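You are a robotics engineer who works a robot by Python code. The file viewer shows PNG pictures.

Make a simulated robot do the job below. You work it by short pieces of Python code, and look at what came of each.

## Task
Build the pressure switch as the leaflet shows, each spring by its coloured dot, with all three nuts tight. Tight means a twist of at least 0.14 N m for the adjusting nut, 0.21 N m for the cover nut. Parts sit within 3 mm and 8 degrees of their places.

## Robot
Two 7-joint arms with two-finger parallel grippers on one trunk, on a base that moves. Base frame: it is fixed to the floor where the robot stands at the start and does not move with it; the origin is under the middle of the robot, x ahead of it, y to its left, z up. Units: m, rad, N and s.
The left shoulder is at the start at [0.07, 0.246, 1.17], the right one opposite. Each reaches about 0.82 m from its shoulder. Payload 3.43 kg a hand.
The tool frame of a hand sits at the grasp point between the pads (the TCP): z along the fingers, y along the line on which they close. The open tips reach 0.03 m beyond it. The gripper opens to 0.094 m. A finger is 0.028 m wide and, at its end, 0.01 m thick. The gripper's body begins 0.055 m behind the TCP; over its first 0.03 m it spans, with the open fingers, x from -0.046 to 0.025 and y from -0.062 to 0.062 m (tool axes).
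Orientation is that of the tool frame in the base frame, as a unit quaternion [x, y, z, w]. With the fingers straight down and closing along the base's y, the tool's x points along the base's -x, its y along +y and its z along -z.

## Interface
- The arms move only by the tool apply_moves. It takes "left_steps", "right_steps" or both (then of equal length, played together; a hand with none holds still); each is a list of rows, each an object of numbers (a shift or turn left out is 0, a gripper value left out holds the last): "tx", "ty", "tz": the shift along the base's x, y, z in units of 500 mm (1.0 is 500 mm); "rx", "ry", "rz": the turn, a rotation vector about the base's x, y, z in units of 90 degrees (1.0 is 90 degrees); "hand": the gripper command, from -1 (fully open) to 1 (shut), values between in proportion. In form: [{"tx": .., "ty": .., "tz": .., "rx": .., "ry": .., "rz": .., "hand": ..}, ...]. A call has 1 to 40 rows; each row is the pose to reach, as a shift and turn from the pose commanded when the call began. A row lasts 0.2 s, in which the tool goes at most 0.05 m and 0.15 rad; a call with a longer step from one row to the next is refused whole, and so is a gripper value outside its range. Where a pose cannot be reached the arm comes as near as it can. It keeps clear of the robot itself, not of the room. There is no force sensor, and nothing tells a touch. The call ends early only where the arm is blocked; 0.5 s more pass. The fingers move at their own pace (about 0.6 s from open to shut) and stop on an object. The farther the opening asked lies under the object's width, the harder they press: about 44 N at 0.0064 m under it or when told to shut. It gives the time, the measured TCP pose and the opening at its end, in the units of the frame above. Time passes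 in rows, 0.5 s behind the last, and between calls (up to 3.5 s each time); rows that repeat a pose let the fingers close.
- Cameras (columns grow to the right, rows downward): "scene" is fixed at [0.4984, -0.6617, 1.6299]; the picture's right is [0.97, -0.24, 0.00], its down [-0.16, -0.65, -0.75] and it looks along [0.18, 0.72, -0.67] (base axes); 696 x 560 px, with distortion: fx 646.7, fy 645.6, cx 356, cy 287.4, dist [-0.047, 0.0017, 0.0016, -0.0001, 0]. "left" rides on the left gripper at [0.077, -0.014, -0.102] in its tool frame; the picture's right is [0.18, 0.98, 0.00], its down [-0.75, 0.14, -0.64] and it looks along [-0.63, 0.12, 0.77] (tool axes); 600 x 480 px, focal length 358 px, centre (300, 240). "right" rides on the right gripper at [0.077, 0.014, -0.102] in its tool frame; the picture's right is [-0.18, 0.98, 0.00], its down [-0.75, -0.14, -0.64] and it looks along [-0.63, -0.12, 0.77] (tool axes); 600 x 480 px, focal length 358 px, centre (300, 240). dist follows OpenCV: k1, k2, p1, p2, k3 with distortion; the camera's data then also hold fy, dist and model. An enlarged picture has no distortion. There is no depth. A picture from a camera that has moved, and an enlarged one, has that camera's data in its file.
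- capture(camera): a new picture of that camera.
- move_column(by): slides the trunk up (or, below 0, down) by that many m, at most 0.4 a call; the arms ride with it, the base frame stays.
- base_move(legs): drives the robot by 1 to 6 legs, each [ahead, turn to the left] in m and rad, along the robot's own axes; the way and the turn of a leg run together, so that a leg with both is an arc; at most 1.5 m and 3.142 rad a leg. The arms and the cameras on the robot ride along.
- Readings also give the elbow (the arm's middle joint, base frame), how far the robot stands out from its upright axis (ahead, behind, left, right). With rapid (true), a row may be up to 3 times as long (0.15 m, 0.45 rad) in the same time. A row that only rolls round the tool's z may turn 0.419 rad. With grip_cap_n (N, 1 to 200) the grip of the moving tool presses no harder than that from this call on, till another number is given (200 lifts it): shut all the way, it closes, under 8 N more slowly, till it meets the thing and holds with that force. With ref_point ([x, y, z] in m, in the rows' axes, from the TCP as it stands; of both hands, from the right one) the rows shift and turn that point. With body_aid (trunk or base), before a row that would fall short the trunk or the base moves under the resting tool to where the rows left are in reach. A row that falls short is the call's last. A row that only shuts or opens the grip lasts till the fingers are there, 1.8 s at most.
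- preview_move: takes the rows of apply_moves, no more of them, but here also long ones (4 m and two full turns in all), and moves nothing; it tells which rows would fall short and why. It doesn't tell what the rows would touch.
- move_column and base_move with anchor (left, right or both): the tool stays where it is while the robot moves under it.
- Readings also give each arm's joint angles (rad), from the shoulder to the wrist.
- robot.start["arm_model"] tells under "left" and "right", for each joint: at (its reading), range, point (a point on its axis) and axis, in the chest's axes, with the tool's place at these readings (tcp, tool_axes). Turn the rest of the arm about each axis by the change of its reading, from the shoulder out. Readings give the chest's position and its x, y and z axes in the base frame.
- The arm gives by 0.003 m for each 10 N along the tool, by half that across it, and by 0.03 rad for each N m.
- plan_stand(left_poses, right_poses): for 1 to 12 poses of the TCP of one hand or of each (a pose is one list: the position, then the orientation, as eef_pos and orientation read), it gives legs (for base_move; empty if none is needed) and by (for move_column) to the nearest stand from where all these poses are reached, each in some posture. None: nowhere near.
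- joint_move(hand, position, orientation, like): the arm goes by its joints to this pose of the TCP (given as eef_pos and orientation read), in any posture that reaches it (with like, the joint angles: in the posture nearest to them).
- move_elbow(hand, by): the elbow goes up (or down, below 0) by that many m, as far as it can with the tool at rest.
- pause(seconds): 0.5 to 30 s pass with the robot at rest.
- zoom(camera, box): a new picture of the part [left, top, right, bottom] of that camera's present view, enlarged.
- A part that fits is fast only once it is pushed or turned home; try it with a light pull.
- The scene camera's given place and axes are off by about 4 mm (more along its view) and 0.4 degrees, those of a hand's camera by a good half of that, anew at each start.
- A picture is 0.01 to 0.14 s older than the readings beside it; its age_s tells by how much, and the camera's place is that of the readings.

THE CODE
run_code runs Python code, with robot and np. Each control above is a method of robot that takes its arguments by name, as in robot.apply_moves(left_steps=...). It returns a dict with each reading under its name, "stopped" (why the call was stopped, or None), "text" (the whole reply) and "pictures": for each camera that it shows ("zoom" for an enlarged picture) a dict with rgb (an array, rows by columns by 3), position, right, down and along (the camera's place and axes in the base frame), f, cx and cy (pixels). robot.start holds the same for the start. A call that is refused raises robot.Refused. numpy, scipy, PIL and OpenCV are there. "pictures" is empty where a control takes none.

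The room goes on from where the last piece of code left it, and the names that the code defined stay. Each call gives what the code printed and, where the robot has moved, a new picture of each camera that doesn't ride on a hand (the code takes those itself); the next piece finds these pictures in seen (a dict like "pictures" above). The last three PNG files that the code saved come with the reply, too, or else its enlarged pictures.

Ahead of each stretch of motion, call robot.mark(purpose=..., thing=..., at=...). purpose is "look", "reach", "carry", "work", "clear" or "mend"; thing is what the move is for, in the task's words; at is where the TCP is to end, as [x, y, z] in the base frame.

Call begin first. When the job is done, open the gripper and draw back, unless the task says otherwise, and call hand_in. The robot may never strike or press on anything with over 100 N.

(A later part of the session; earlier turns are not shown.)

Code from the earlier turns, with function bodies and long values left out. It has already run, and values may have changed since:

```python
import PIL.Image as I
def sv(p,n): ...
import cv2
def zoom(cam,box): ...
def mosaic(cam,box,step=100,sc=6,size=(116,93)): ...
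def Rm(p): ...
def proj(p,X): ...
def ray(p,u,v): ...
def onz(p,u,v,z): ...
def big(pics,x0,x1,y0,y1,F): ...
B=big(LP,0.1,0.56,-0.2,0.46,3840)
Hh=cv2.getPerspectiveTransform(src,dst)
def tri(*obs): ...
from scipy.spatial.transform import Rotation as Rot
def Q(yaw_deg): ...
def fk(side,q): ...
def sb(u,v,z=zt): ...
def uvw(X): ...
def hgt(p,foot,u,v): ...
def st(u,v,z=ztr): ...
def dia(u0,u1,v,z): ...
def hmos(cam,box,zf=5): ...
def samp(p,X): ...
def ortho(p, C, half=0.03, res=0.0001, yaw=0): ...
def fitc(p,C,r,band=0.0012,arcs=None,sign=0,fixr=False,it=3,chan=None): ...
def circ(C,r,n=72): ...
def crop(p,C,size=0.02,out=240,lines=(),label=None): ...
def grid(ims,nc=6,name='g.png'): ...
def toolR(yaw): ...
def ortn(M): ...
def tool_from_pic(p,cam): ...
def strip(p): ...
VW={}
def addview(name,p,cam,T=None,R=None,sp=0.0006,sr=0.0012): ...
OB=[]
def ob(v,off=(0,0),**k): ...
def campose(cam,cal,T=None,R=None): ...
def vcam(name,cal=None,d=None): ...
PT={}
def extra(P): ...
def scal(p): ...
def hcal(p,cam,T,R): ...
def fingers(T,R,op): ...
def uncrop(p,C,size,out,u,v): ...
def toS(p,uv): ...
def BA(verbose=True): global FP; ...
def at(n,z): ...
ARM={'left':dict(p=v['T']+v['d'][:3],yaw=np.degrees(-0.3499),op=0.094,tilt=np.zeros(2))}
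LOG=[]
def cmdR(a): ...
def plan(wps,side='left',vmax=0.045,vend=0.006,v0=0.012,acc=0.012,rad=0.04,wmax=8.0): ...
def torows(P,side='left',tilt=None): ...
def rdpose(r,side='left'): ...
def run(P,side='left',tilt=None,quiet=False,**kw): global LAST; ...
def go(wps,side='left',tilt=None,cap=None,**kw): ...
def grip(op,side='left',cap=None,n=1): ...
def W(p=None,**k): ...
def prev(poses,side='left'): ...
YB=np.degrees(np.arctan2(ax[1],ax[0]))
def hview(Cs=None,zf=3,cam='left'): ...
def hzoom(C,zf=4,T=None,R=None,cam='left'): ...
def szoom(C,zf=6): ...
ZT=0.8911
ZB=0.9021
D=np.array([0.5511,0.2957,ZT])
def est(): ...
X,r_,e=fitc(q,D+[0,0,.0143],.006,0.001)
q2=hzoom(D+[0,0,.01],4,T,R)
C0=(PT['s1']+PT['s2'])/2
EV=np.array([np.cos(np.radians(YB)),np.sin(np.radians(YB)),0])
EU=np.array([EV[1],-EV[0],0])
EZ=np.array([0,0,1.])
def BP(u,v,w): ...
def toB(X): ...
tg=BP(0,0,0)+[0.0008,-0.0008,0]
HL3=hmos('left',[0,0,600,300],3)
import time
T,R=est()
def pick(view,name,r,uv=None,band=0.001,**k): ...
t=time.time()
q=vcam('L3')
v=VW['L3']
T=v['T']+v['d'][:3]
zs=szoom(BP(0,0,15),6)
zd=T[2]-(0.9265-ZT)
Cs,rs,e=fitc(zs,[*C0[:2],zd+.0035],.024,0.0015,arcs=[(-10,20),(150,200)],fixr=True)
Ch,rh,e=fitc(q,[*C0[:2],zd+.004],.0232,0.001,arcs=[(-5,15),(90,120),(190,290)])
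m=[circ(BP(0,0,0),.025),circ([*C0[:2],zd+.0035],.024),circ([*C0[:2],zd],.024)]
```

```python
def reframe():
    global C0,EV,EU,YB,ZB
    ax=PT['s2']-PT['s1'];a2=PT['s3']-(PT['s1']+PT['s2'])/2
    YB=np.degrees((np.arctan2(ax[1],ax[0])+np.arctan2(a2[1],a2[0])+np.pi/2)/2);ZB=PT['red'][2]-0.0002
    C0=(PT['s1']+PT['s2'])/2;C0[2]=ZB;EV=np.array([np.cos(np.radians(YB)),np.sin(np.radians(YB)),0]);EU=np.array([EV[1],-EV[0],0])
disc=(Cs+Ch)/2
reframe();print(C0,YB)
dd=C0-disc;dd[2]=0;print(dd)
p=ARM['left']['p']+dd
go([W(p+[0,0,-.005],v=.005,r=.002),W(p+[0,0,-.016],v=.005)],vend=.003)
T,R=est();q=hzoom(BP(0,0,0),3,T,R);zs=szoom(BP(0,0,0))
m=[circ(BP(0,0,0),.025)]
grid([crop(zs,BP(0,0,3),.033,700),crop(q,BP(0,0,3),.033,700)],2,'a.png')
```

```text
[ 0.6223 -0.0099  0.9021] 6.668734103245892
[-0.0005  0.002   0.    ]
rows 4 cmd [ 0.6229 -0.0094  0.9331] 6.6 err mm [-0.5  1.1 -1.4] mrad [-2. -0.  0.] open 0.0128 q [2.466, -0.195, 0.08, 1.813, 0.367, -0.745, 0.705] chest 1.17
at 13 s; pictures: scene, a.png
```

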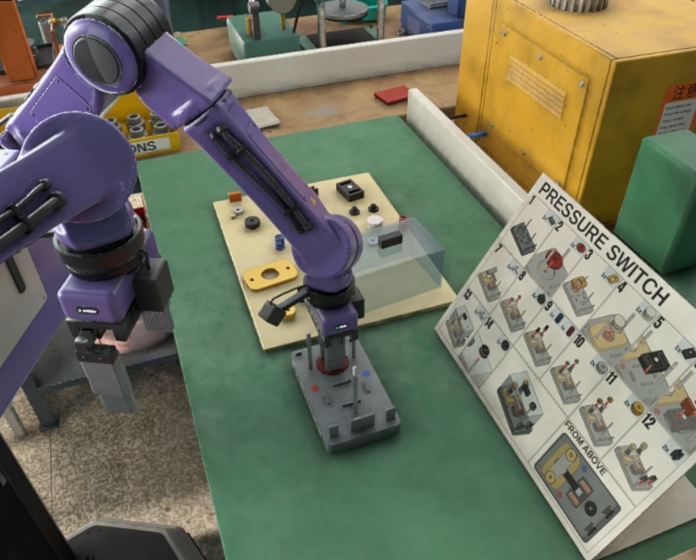

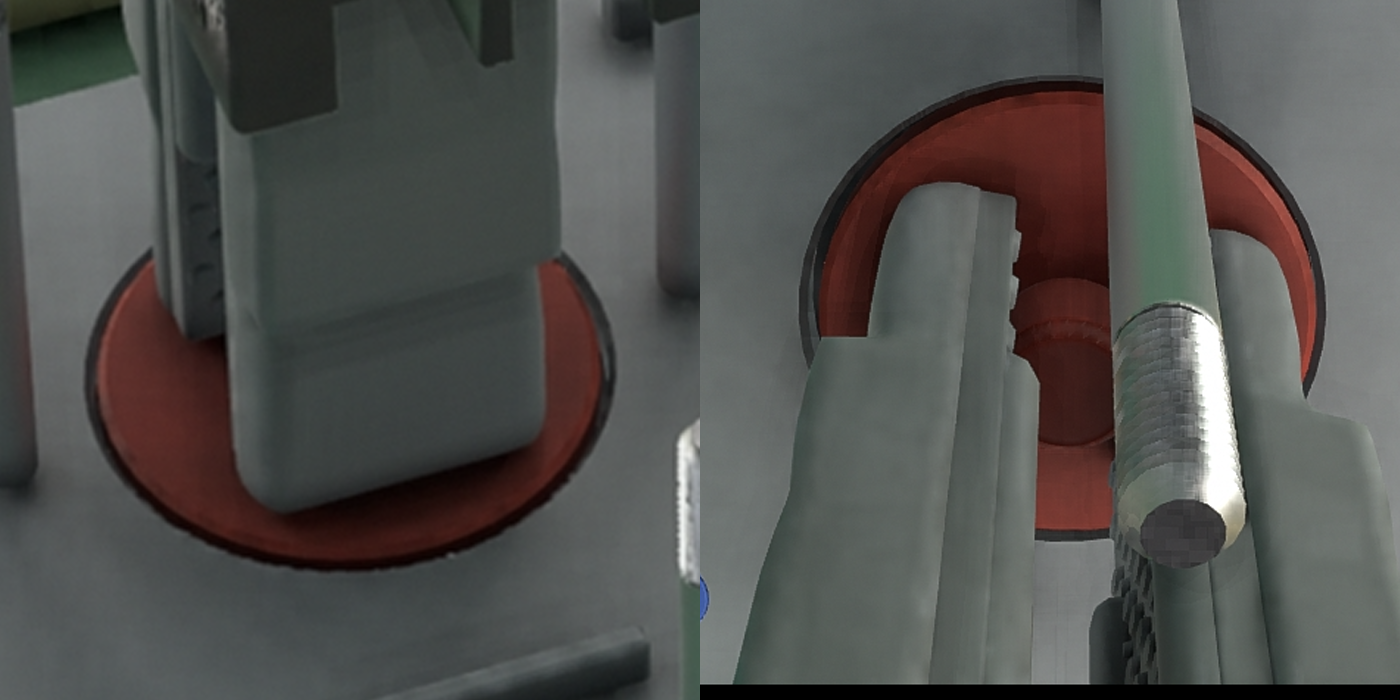

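```python
PLc=(PT['pl1']+PT['pl2'])/2;PLc[2]=ZT;d_=PT['pl2']-PT['pl1'];PLy=np.degrees(np.arctan2(d_[1],d_[0]));print(PLc,PLy,np.linalg.norm(d_))
p=ARM['left']['p'].copy()
robot.mark(purpose='clear',thing='diaphragm',at=[p[0],p[1],1.02])
grip(0.028)
robot.mark(purpose='reach',thing='yellow clamp plate',at=(PLc+[0,0,.032]).tolist())
go([W([p[0],p[1],1.025],r=0.02),W([0.585,0.13,1.025],op=0.076,yaw=PLy,r=0.05),W(PLc+[0,0,.085],r=0.02),W(PLc+[0,0,.052])])
T,R=est();HL4=hmos('left',[100,0,500,300],3);addview('L4',HL4,'left',T,R);VW['L4']['spx']=1.0
pick('L4','pl1',.0041);pick('L4','pl2',.0041)
q=vcam('L4')
I.fromarray(ortho(q,PLc+[0,0,.008],0.06,0.00015,PLy)).save('a.png')
sv(szoom(BP(0,0,0)),'b.png')
```

```text
[0.5612 0.224  0.8911] 14.060212933023285 0.06771931951900438
rows 1 cmd [ 0.6229 -0.0094  0.9331] 6.6 err mm [-0.5  1.1 -1.8] mrad [-2. -0.  0.] open 0.0277 q [2.464, -0.195, 0.08, 1.813, 0.367, -0.745, 0.705] chest 1.17
rows 11 cmd [0.5612 0.224  0.9431] 14.1 err mm [ 0.2 -0.6 -0.1] mrad [ 0. -4. -5.] open 0.0761 q [2.765, 0.166, -0.375, 2.299, 0.106, -0.497, 0.33] chest 1.17
L4 pl1 [637.5 261.7] 3.43 0.019
L4 pl2 [556.5 668.7] 4.23 0.02
at 16 s; pictures: scene, a.png, b.png
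```

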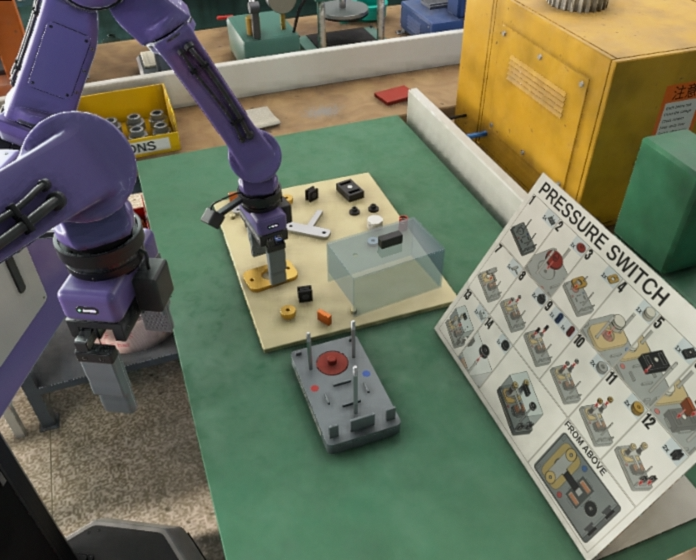

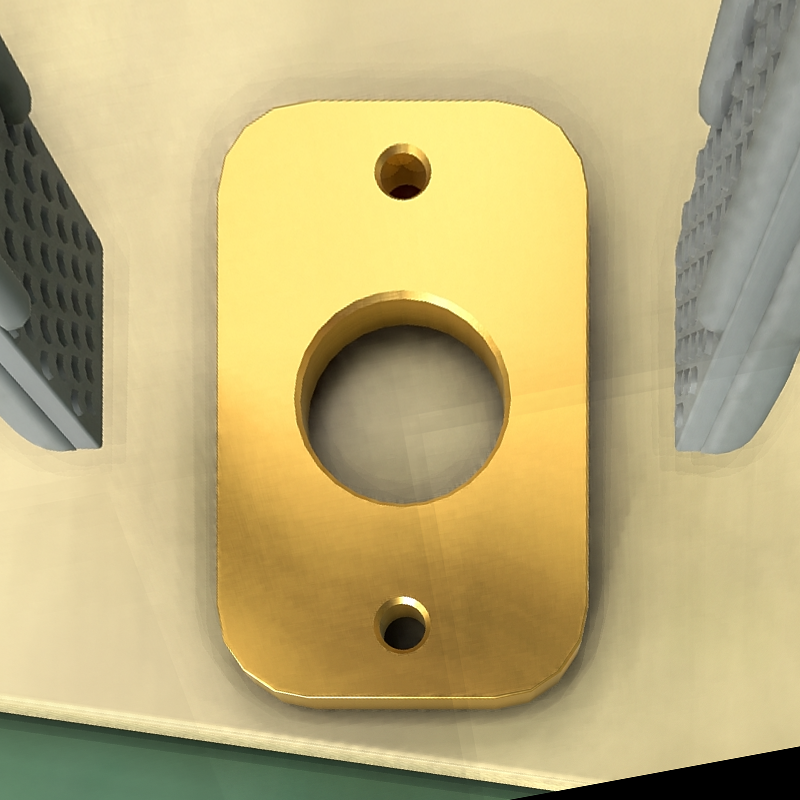

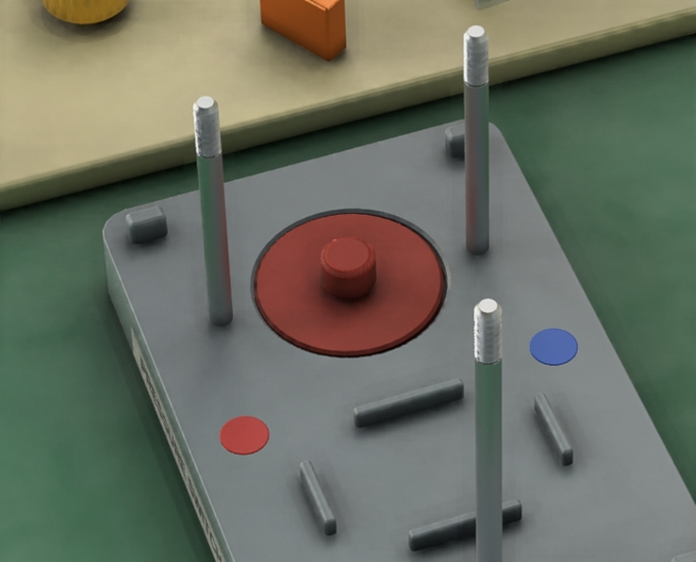

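```python
OB[:]=[o for o in OB if not(o[0]=='L4' and o[1]=='pl1')]
q=vcam('L4');Cx,r_,e=fitc(q,PLc+[0,0,.008]+toolR(PLy)@[0.0338,-0.0004,0],.0042,0.0004);print(Cx,r_,e);OB.append(('L4','pl1',proj(q,Cx)[0]))
BA(False);reframe()
v=VW['L4'];T=v['T']+v['d'][:3];print('bias',T-ARM['left']['p'],v['d'])
PLc=(PT['pl1']+PT['pl2'])/2;print(PLc);PLc[2]=ZT
g=PLc+[0,0,.0325]-np.r_[(T-ARM['left']['p'])[:2],0]
go([W(g,v=.01)],vend=.004)
grip(0,cap=25)
T,R=est();q=hzoom(PLc+[0,0,.008],2,T,R)
def intool(X,T,R): return R.T@(np.array(X)-T)*1000
for s in (1,-1):
    Cx,r_,e=fitc(q,PLc+[0,0,.008]+toolR(PLy)@[0.034*s,0,0],.0042,0.0006);print(intool(Cx,T,R),r_,e)
sv(q,'a.png')
```

```text
[0.5289 0.2155 0.8991] 0.003980510033113547 0.08173185581247645
bias [-0.0006  0.0004  0.    ] [-0.0004  0.0002  0.0001  0.0001 -0.      0.    ]
[0.5613 0.224  0.8992]
rows 3 cmd [0.5619 0.2236 0.9236] 14.1 err mm [ 0.4  0.8 -1.8] mrad [ 0. -4. -5.] open 0.0761 q [2.697, 0.188, -0.361, 2.285, 0.091, -0.431, 0.311] chest 1.17
rows 1 cmd [0.5619 0.2236 0.9236] 14.1 err mm [ 0.2  0.9 -2.3] mrad [ 0. -4. -5.] open 0.056 q [2.695, 0.19, -0.363, 2.285, 0.091, -0.429, 0.311] chest 1.17
[34.2567 -0.2544 22.8722] 0.003957492199933512 0.0600497573981313
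[-33.179   -0.1721  23.1338] 0.004205490929375728 0.019967774737568403
at 19 s; pictures: scene, a.png
```

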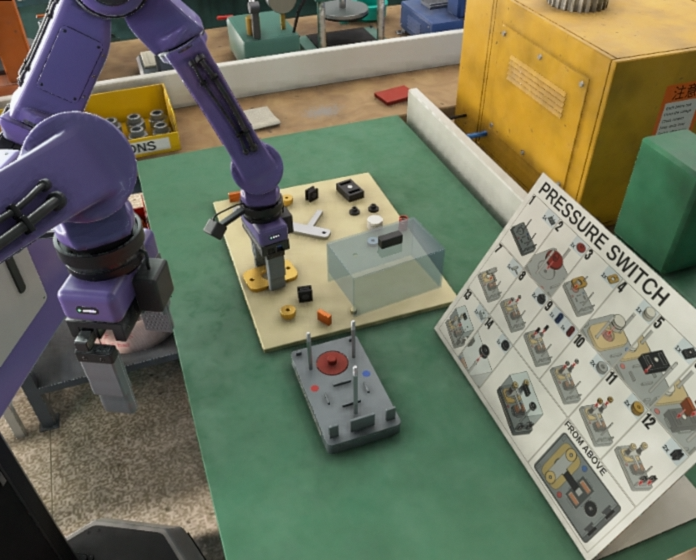

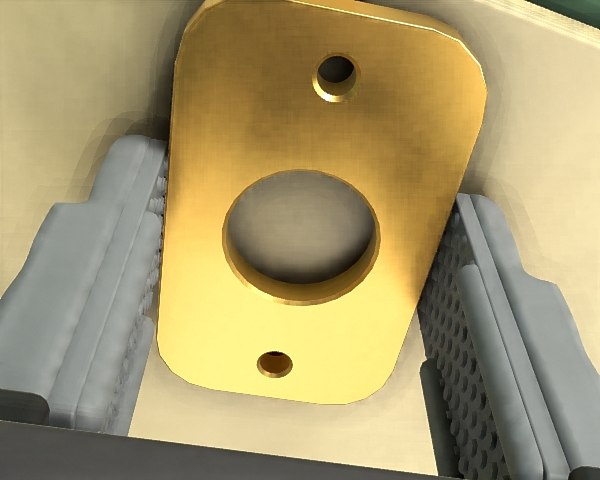

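```python
p=ARM['left']['p'].copy();ZS=PT['s1'][2]
tg=C0+0.0005*EV+[-0.0002,0.0002,0];tg[2]=ZS+0.005+0.0315+0.0005
robot.mark(purpose='carry',thing='yellow clamp plate onto the two studs',at=[tg[0],tg[1],ZB+.032])
go([W([p[0],p[1],1.0],r=0.04),W([0.605,0.07,1.035],yaw=YB,r=0.04),W([tg[0],tg[1],1.032],r=0.012),W(tg,v=0.01)],vend=.004)
T,R=est();HL5=hmos('left',[0,0,600,300],3);sv(HL5,'a.png')
zs=szoom(BP(0,0,85));sv(zs,'b.png');sv(zoom('right',[490,100,600,210]),'c.png')
for side,cp,yw,Tm,er,r in LOG:
    Tf,Rf,_=fk(side,r[side+'_joint angles']);Rb=Rot.from_euler('z',-0.3499).as_matrix();Tf=Rb@Tf+[0.1005,0,1.17]
    print(((Tm-cp)*1000).round(1),((Tf-cp)*1000).round(1),(er*1000).round(0),(Rot.from_matrix(Rb@Rf@toolR(yw).T).as_rotvec()*1000).round(1))
```

```text
rows 11 cmd [ 0.6227 -0.0097  1.0149] 6.7 err mm [-0.5 -0.1 -1.4] mrad [ 4. -4. -2.] open 0.056 q [2.663, -0.182, 0.094, 1.822, 0.41, -0.965, 0.784] chest 1.17
[-0.6  1.  -0.6] [-0.1  1.9 -1.2] [-6.  2.  0.] [-5.6 -1.7  1. ]
[-0.2  0.7 -0.9] [ 0.   1.6 -0.9] [-2. -0. -2.] [-0.8 -1.1 -0.3]
[-0.3  0.8 -0.8] [-0.1  1.7 -0.9] [-2. -0. -2.] [-0.1 -0.5 -2.1]
[-0.4  1.1 -0.9] [ 0.1  0.9 -0.1] [-2. -0. -2.] [-1.8  0.1 -1.6]
[-0.5  1.1 -1.4] [ 0.3  0.9 -0.4] [-2. -0.  0.] [-3.4 -0.4  0.8]
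[-0.5  1.1 -1.8] [-0.1  1.1 -1.2] [-2. -0.  0.] [-2.7  1.5  0.8]
[ 0.2 -0.6 -0.1] [-0.7  1.3 -0.4] [ 0. -4. -5.] [ 0.5 -3.8 -1.5]
[ 0.4  0.8 -1.8] [-0.5  0.8 -0.5] [ 0. -4. -5.] [ 1.  -4.1 -5.1]
[ 0.2  0.9 -2.3] [-0.8  1.6 -1.3] [ 0. -4. -5.] [ 0.8 -3.3 -1.5]
[-0.5 -0.1 -1.4] [-0.4  1.5 -0.4] [ 4. -4. -2.] [ 2.7 -3.6 -2.3]
at 22 s; pictures: scene, a.png, b.png, c.png
```

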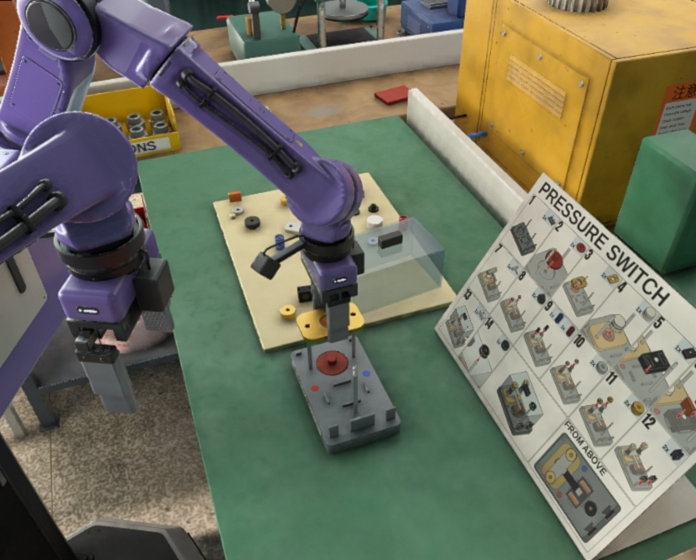

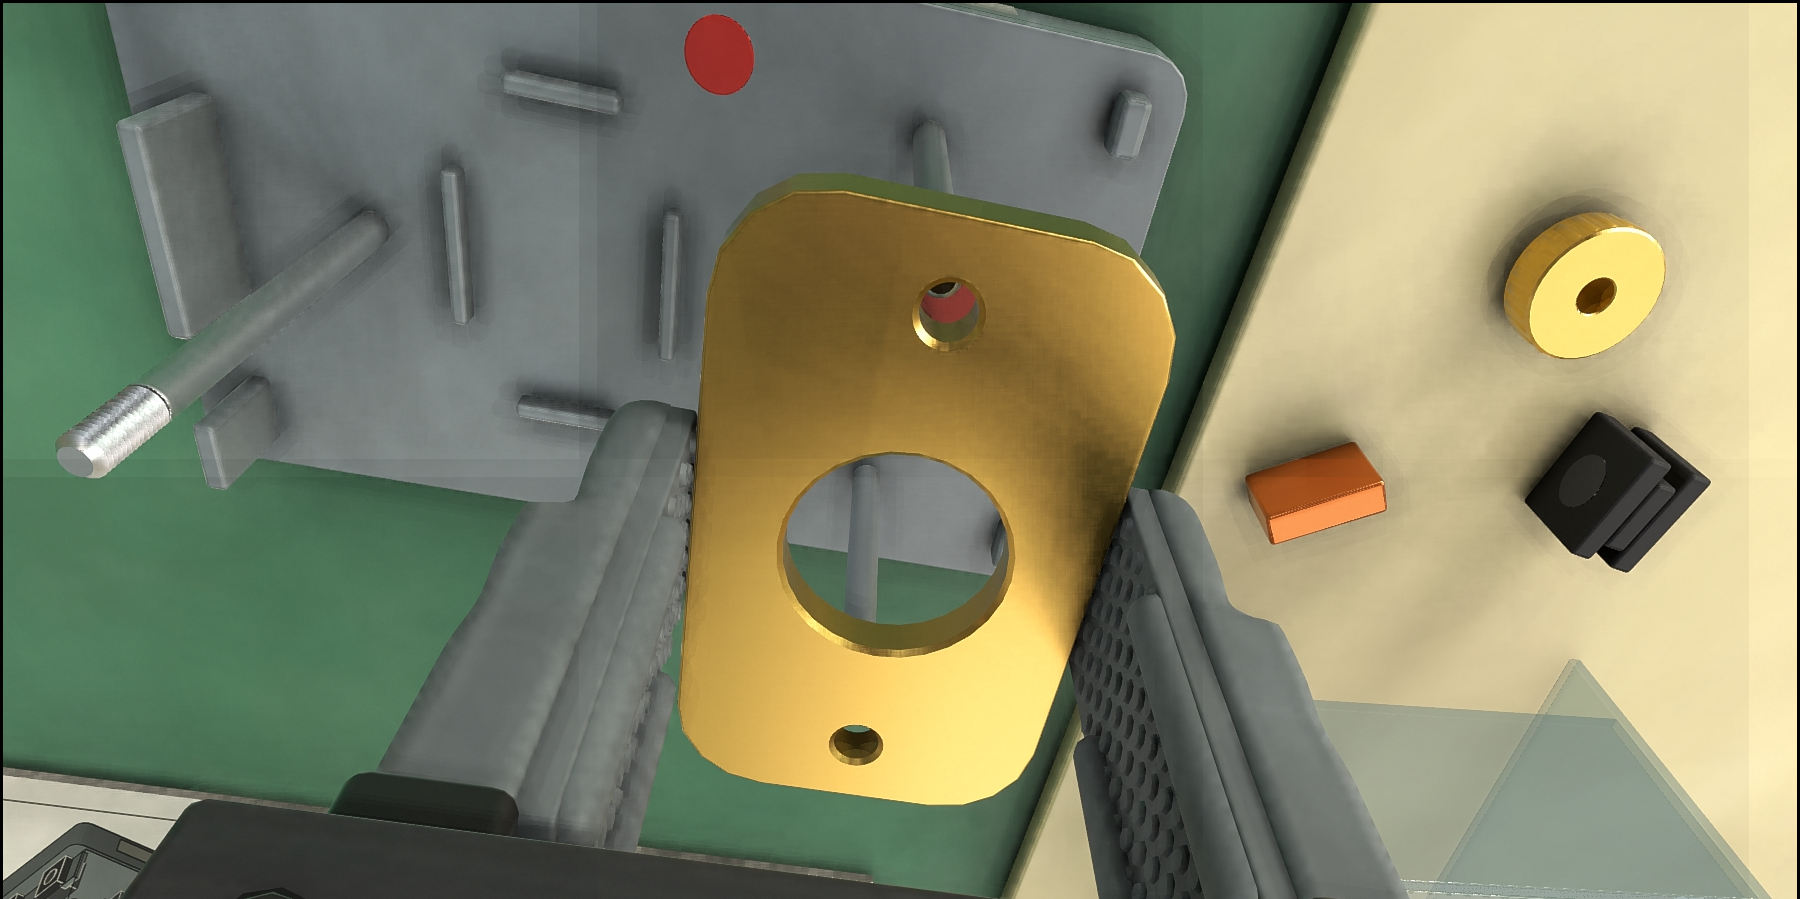

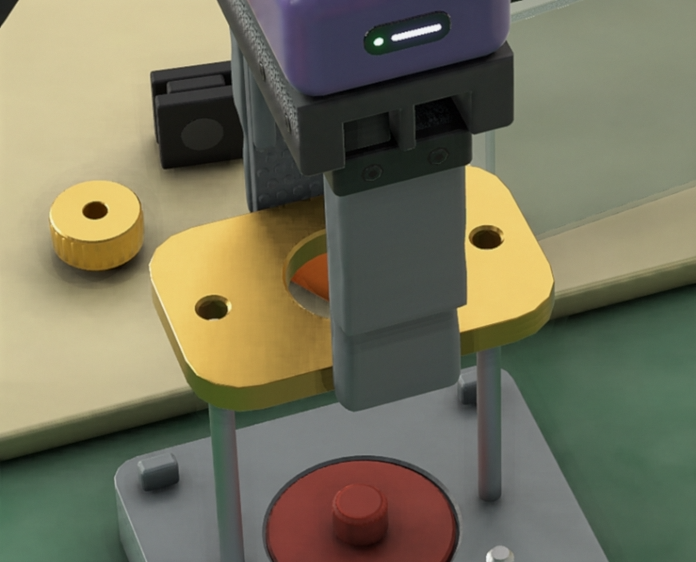

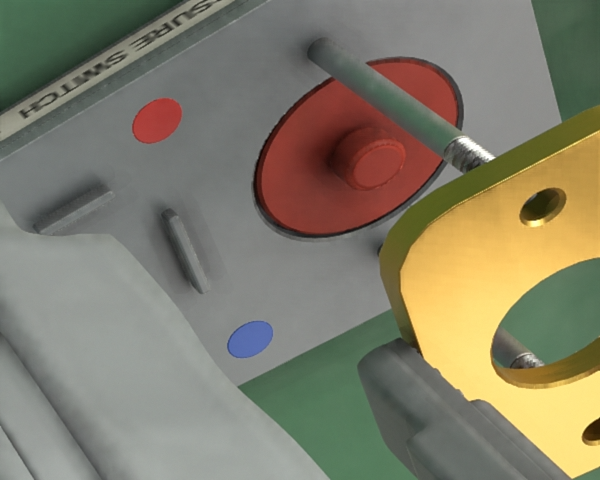

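```python
RB=Rot.from_euler('z',-0.3499).as_matrix();BIAS=np.array([0.,0.0002,-0.0006])
def est():
    a=ARM['left'];full,T0,R_=hview();Tr,Rr=rdpose(LAST);Tf,Rf,_=fk('left',LAST['left_joint angles'])
    Tf=RB@Tf+[0.1005,0,1.17]-[-0.0002,0.0011,-0.0001]
    return 0.6*(a['p']+BIAS)+0.2*Tf+0.1*T0+0.1*Tr,Rot.from_matrix([R_,R_,Rr,RB@Rf]).mean().as_matrix()
T,R=est();addview('L5',HL5,'left',T,R,sp=.0004);VW['L5']['spx']=1.0
pick('L5','red',.006,(719,54));pick('L5','s3',.002,(76,461),.0005);pick('L5','nutB',.0034,(1596,296),.0005)
BA();reframe();print(C0,YB)
q=vcam('L5');zs=szoom(BP(0,0,85))
zr=zoom('right',[490,100,600,210]);v=VW['R1'];zr.update({k:vcam('R1')[k] for k in ('position','right','down','along')})
print('right cam check',proj(zr,PT['red']),proj(zr,PT['blue']))
def stereo(views,X,r,band=.0006,n=2,**k):
    for i in range(n):
        o=[];inf=[]
        for p in views:
            C,r_,e=fitc(p,X,r,band,**k);o.append((p,*proj(p,C)[0]));inf.append((round(r_*1000,2),round(e,2)))
        X,res=tri(*o)
    print('  stereo',toB(X).round(2),res,inf);return X
h1=tri((q,949,313.5),(zs,213,307.5))[0];h2=tri((q,856,744),(zs,487,237))[0]
print(toB(h1),toB(h2),toB(tri((zr,542,207),(zs,213,307.5))[0]))
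h1=stereo([q,zs],h1,.0042);h2=stereo([q,zs],h2,.0042)
print(toB(PT['s1']),toB(PT['s2']))
grid([crop(p_,h,.008,300,[circ(h,.0042)]) for p_ in (q,zs) for h in (h1,h2)]+[crop(zr,h1,.008,300,[circ(h1,.0042)])],5,'a.png')
```

```text
L5 red [718.8  55.1] 5.96 0.019
L5 s3 [ 74.7 461.6] 1.98 0.019
L5 nutB [1595.9  296.2] 3.59 0.02
S rms px 0.51 [] 
L0 rms px 0.48 [] [-0.05  0.06  0.43 -0.26 -0.63  0.55]
L1 rms px 0.33 [] [-0.69 -0.05 -0.11 -0.74  0.32 -0.84]
R0 rms px 0.24 [] [-0.25  0.45 -0.13  0.14 -0.02  0.42]
R1 rms px 0.30 [] [ 0.49 -0.66 -0.13 -0.2   0.41 -0.79]
L2 rms px 0.54 [] [ 0.28  0.27 -0.28  0.47  0.26 -0.43]
L3 rms px 0.18 [] [ 0.4  -0.58 -0.12  0.34  0.1   0.18]
L4 rms px 0.15 [] [-0.37  0.15  0.05  0.04  0.01  0.05]
L5 rms px 0.24 [] [ 0.    0.04  0.18  0.33  0.04 -0.12]
finger L1 [0.4 1.5];finger L1 [-0.6  2. ];finger L1 [ 2.4 -1.4];finger L1 [-1.7 -2.2];finger S [0.9 0.2];finger S [ 2.3 -0.1];finger S [-3.3  1.1];{'scene': array([ 4.06,  5.28, -2.52,  9.8 ,  0.94, -1.24]), 'left': array([ 0.05,  0.78, -0.63,  1.98, -1.84, -1.73]), 'right': array([-4.  ,  0.21,  1.94,  1.01,  1.41,  2.05])} [0.0139 0.048  0.0087 0.03  ]
[ 0.6225 -0.01    0.9017] 6.615375455079205
right cam check [[159.0239 120.3089]] [[251.8449 338.5254]]
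[ -0.769  -34.0977  88.0039] [-0.5672 34.397  88.0954] [  0.205  -34.4082  89.1354]
  stereo [ -0.65 -34.18  89.25] [0.0, 0.0] [(np.float64(4.31), 0.02), (np.float64(4.2), 0.03)]
  stereo [-0.48 33.81 89.23] [0.0, 0.0] [(np.float64(4.25), 0.02), (np.float64(4.2), 0.02)]
[ -0.0151 -34.0228  75.9031] [ 0.0151 34.0228 75.877 ]
at 22 s; pictures: a.png
```

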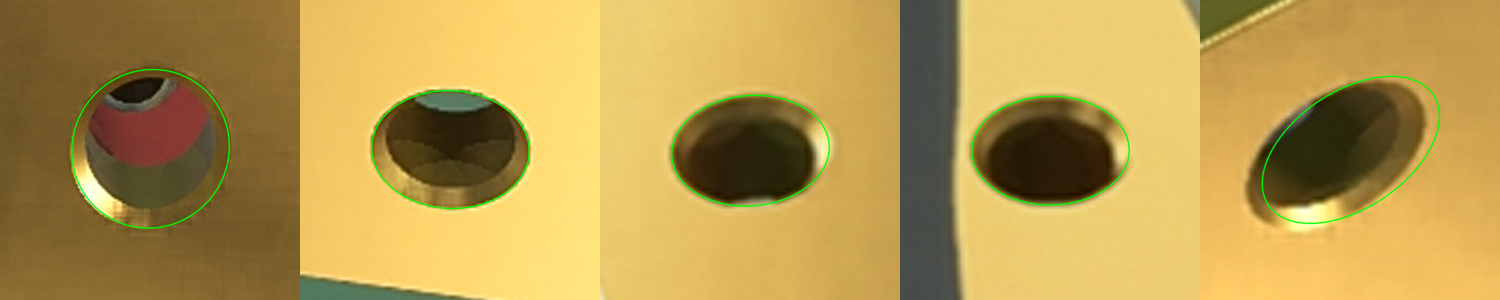

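```python
def off(du=0,dv=0,dw=0,side='left'): return ARM[side]['p']+(du*EU+dv*EV+dw*EZ)/1000
go([W(off(.55,.18,-2),v=.003,r=.001),W(off(.55,.18,-18),v=.004)],vend=.004,v0=.003)
T,R=est();q=hzoom(BP(0,0,70),2,T,R);zs=szoom(BP(0,0,70))
h1=stereo([q,zs],BP(0,-34,71.2),.0042);h2=stereo([q,zs],BP(0,34,71.2),.0042)
sv(q,'a.png');sv(zs,'b.png')
```

```text
rows 5 cmd [ 0.623  -0.0103  0.9969] 6.7 err mm [ 0.3  1.3 -1.6] mrad [ 4. -2. -2.] open 0.056 q [2.623, -0.187, 0.093, 1.826, 0.4, -0.915, 0.766] chest 1.17
  stereo [ -0.28 -34.13  71.01] [0.1, 0.1] [(np.float64(4.25), 0.02), (np.float64(4.24), 0.02)]
  stereo [-0.12 33.88 70.95] [0.1, 0.1] [(np.float64(4.23), 0.02), (np.float64(4.24), 0.03)]
at 23 s; pictures: scene, a.png, b.png
```

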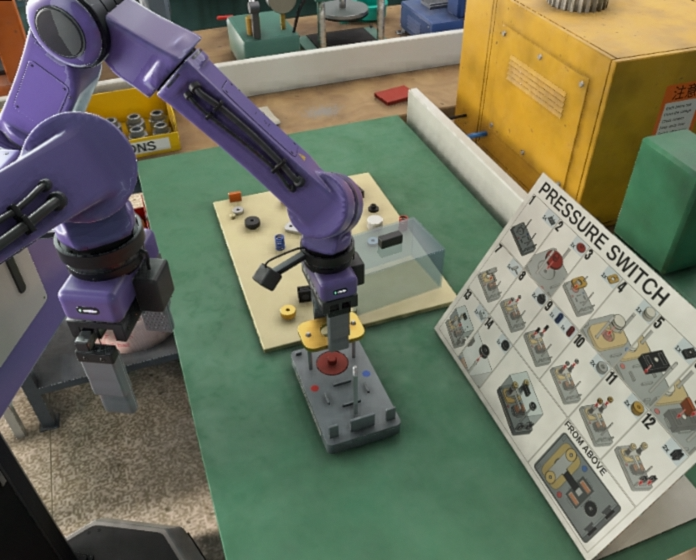

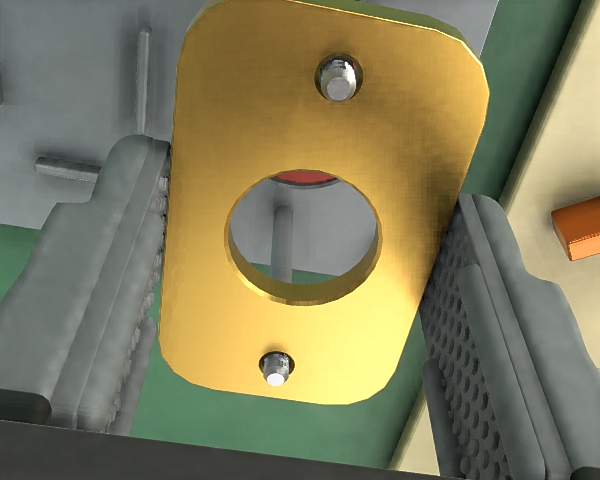

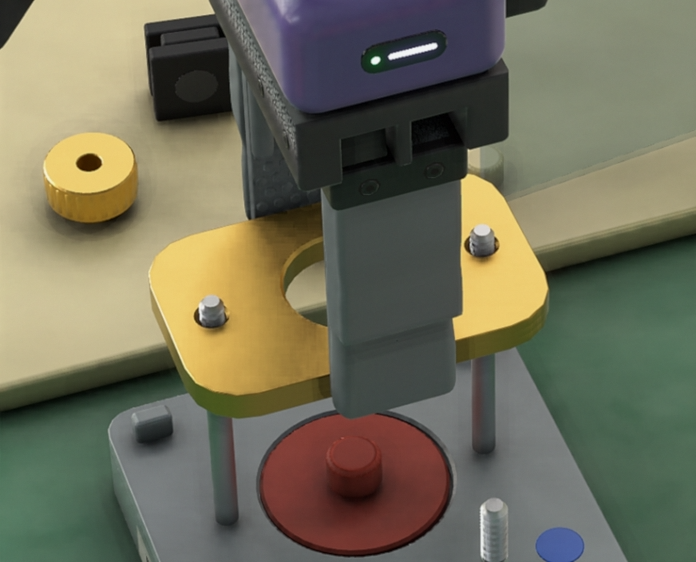

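```python
go([W(off(.15,.1,-62.8),v=.015)],vend=.003,v0=.005)
T,R=est();q=hzoom(BP(0,0,8),2,T,R);zs=szoom(BP(0,0,20))
grid([crop(q,BP(0,0,8),.05,600,[circ(BP(0,s*34,8),.0042) for s in(-1,1)]),crop(zs,BP(0,0,8),.055,600,[circ(BP(0,s*34,8),.0042) for s in(-1,1)])],2,'a.png')
L2x=cv2.warpPerspective(B,np.diag([3,3,1.])@Hh,(7200,4500),flags=cv2.INTER_CUBIC)
I.fromarray(L2x[3*1050:3*1460,3*930:3*1450]).save('b.png')
I.fromarray(np.hstack([L2x[3*230:3*590,3*1200:3*1580],L2x[3*230:3*590,3*1585:3*1800]])).save('c.png')
```

```text
rows 5 cmd [ 0.6231 -0.0104  0.9341] 6.7 err mm [-2.   1.4 -1.6] mrad [ 4. -4. -2.] open 0.056 q [2.47, -0.204, 0.08, 1.815, 0.367, -0.745, 0.709] chest 1.17
at 25 s; pictures: scene, a.png, b.png, c.png
```

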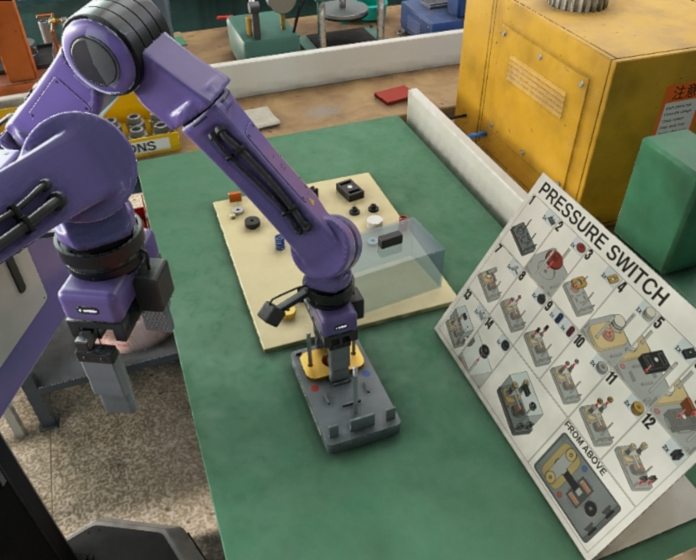

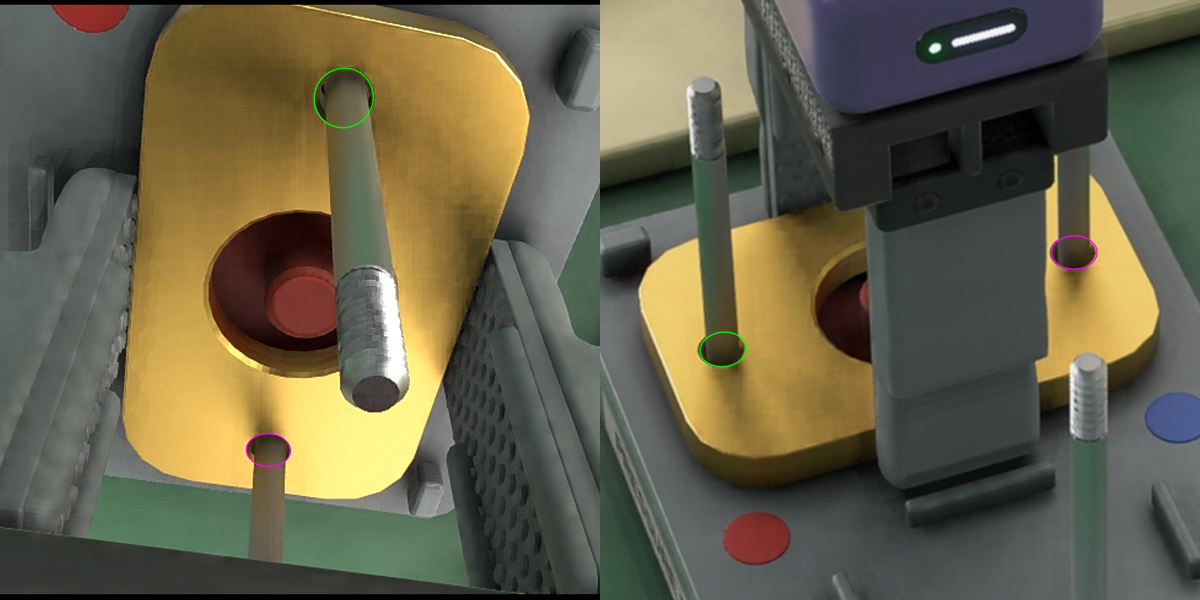

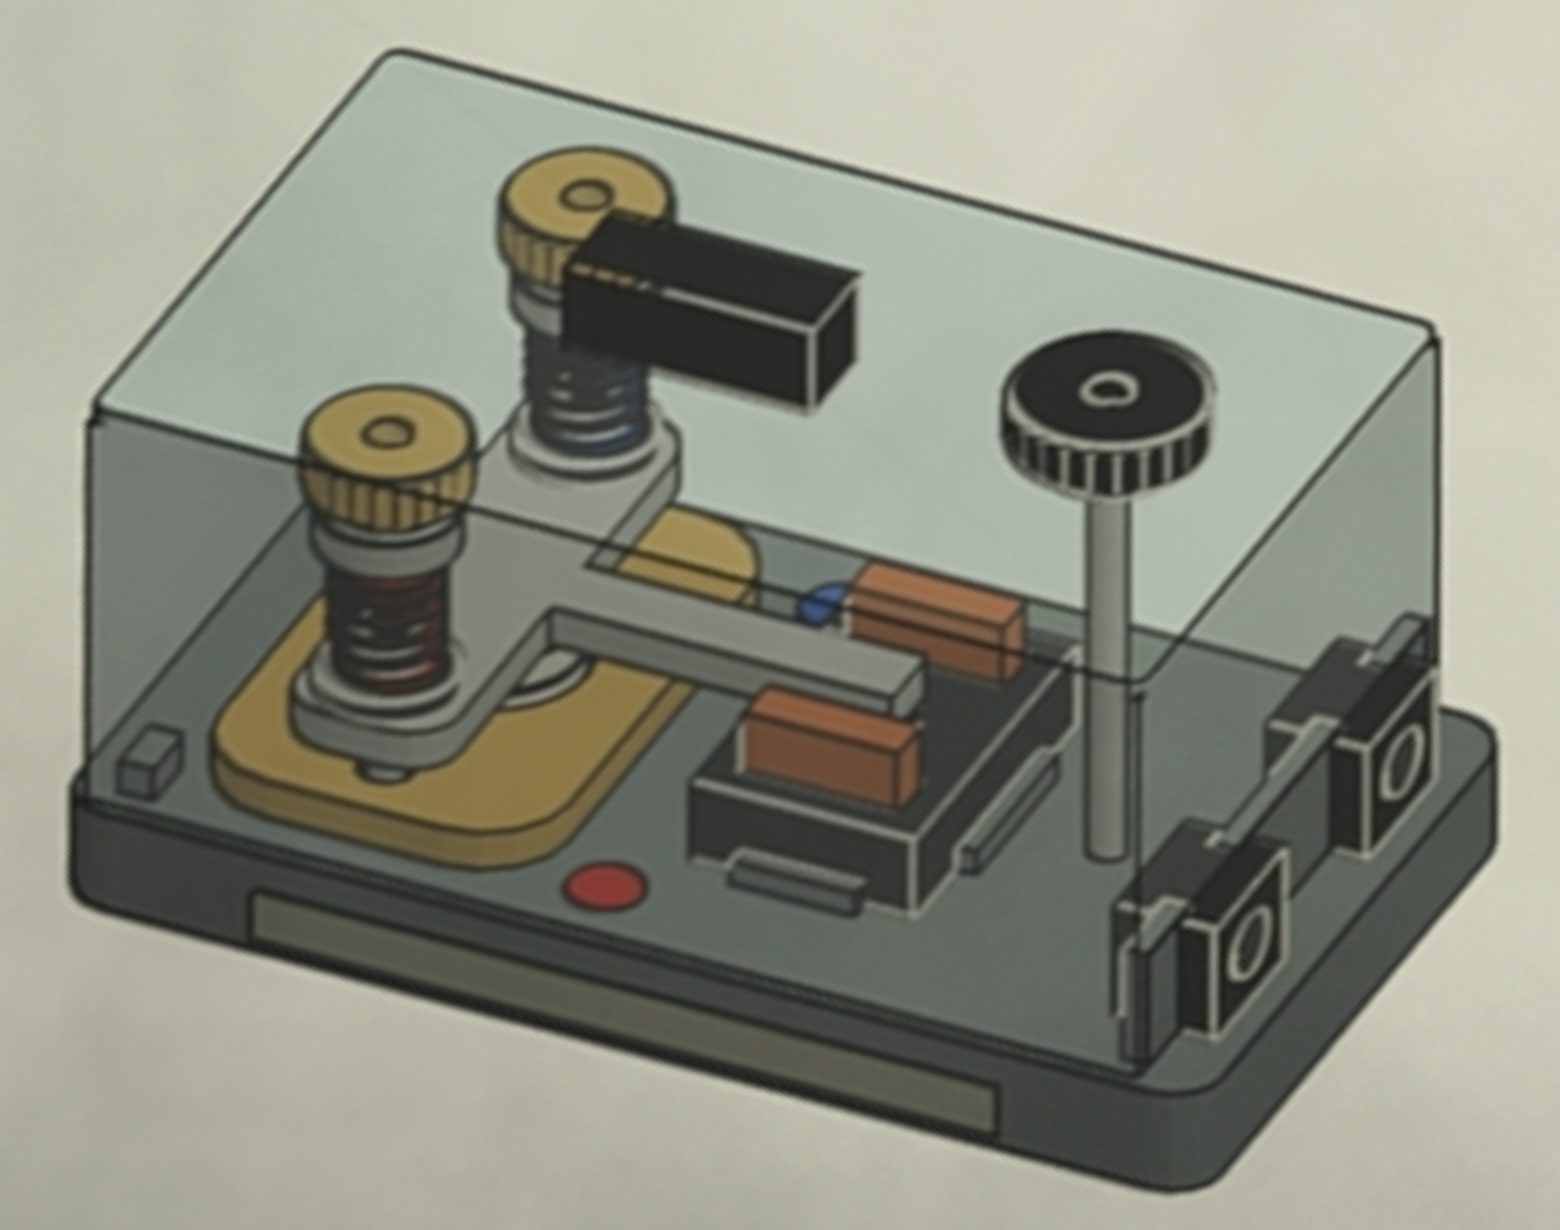

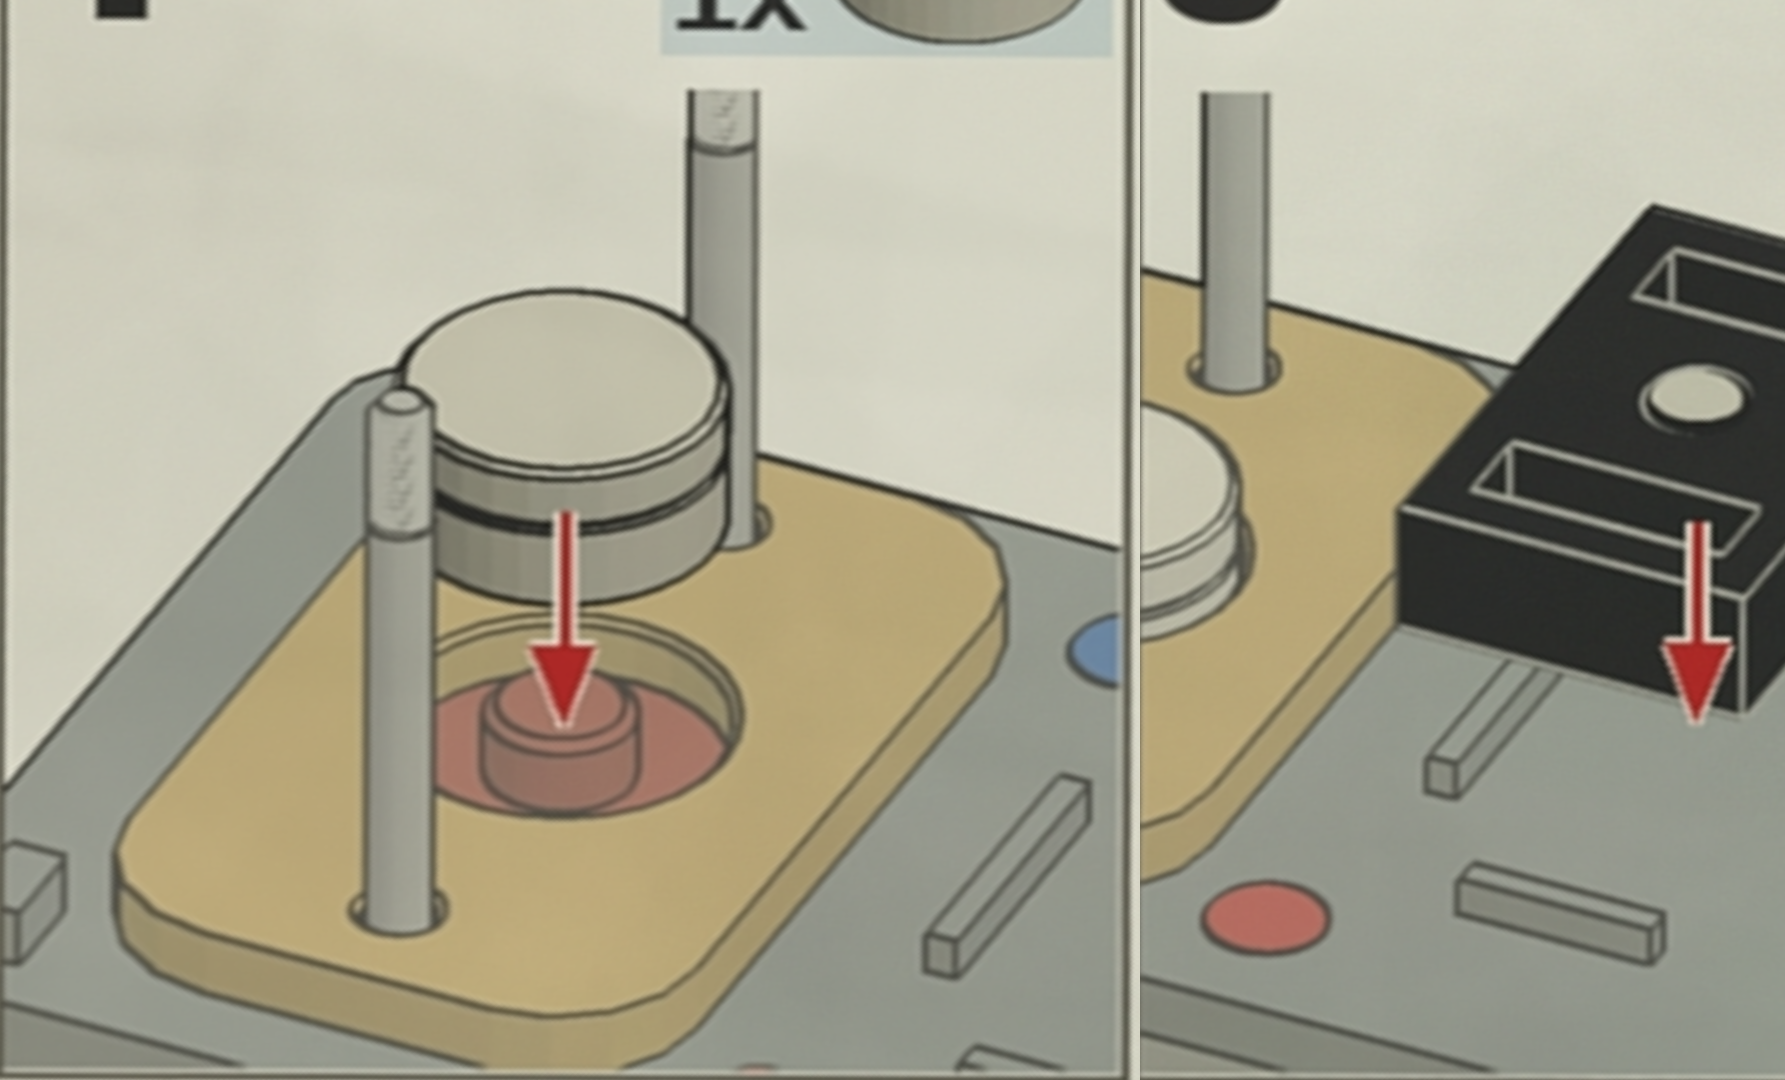

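```python
p=ARM['left']['p'].copy()
robot.mark(purpose='clear',thing='yellow clamp plate',at=[p[0],p[1],1.03])
grip(0.061)
G=at('pist',ZT)
robot.mark(purpose='reach',thing='white piston',at=(G+[0,0,.042]).tolist())
go([W([p[0],p[1],1.05],r=0.03),W([0.755,0.28,1.05],op=0.044,r=0.03),W(G+[0,0,.10],r=0.02),W(G+[0,0,.066])])
T,R=est();HL6=hmos('left',[0,0,600,300],3);addview('L6',HL6,'left',T,R,sp=.0004);VW['L6']['spx']=1.0
q=vcam('L6');im=HL6['rgb'].copy()
for n in ('pist','seat1','seat2','washB','red_s','sw','T2'):
    u,v=proj(q,PT[n])[0];cv2.circle(im,(int(round(u)),int(round(v))),2,(0,255,0),-1)
I.fromarray(im).save('a.png');sv(szoom(BP(0,0,20)),'b.png')
```

```text
rows 1 cmd [ 0.6231 -0.0104  0.9341] 6.7 err mm [-1.8  1.  -1.8] mrad [ 4. -4. -2.] open 0.061 q [2.468, -0.204, 0.08, 1.813, 0.367, -0.747, 0.71] chest 1.17
rows 15 cmd [0.779  0.3259 0.9571] 6.7 err mm [-1.2  2.6 -0.1] mrad [-2. -2. -6.] open 0.0446 q [2.309, 0.51, -0.307, 1.251, 0.197, -1.117, 0.244] chest 1.17
at 29 s; pictures: scene, a.png, b.png
```

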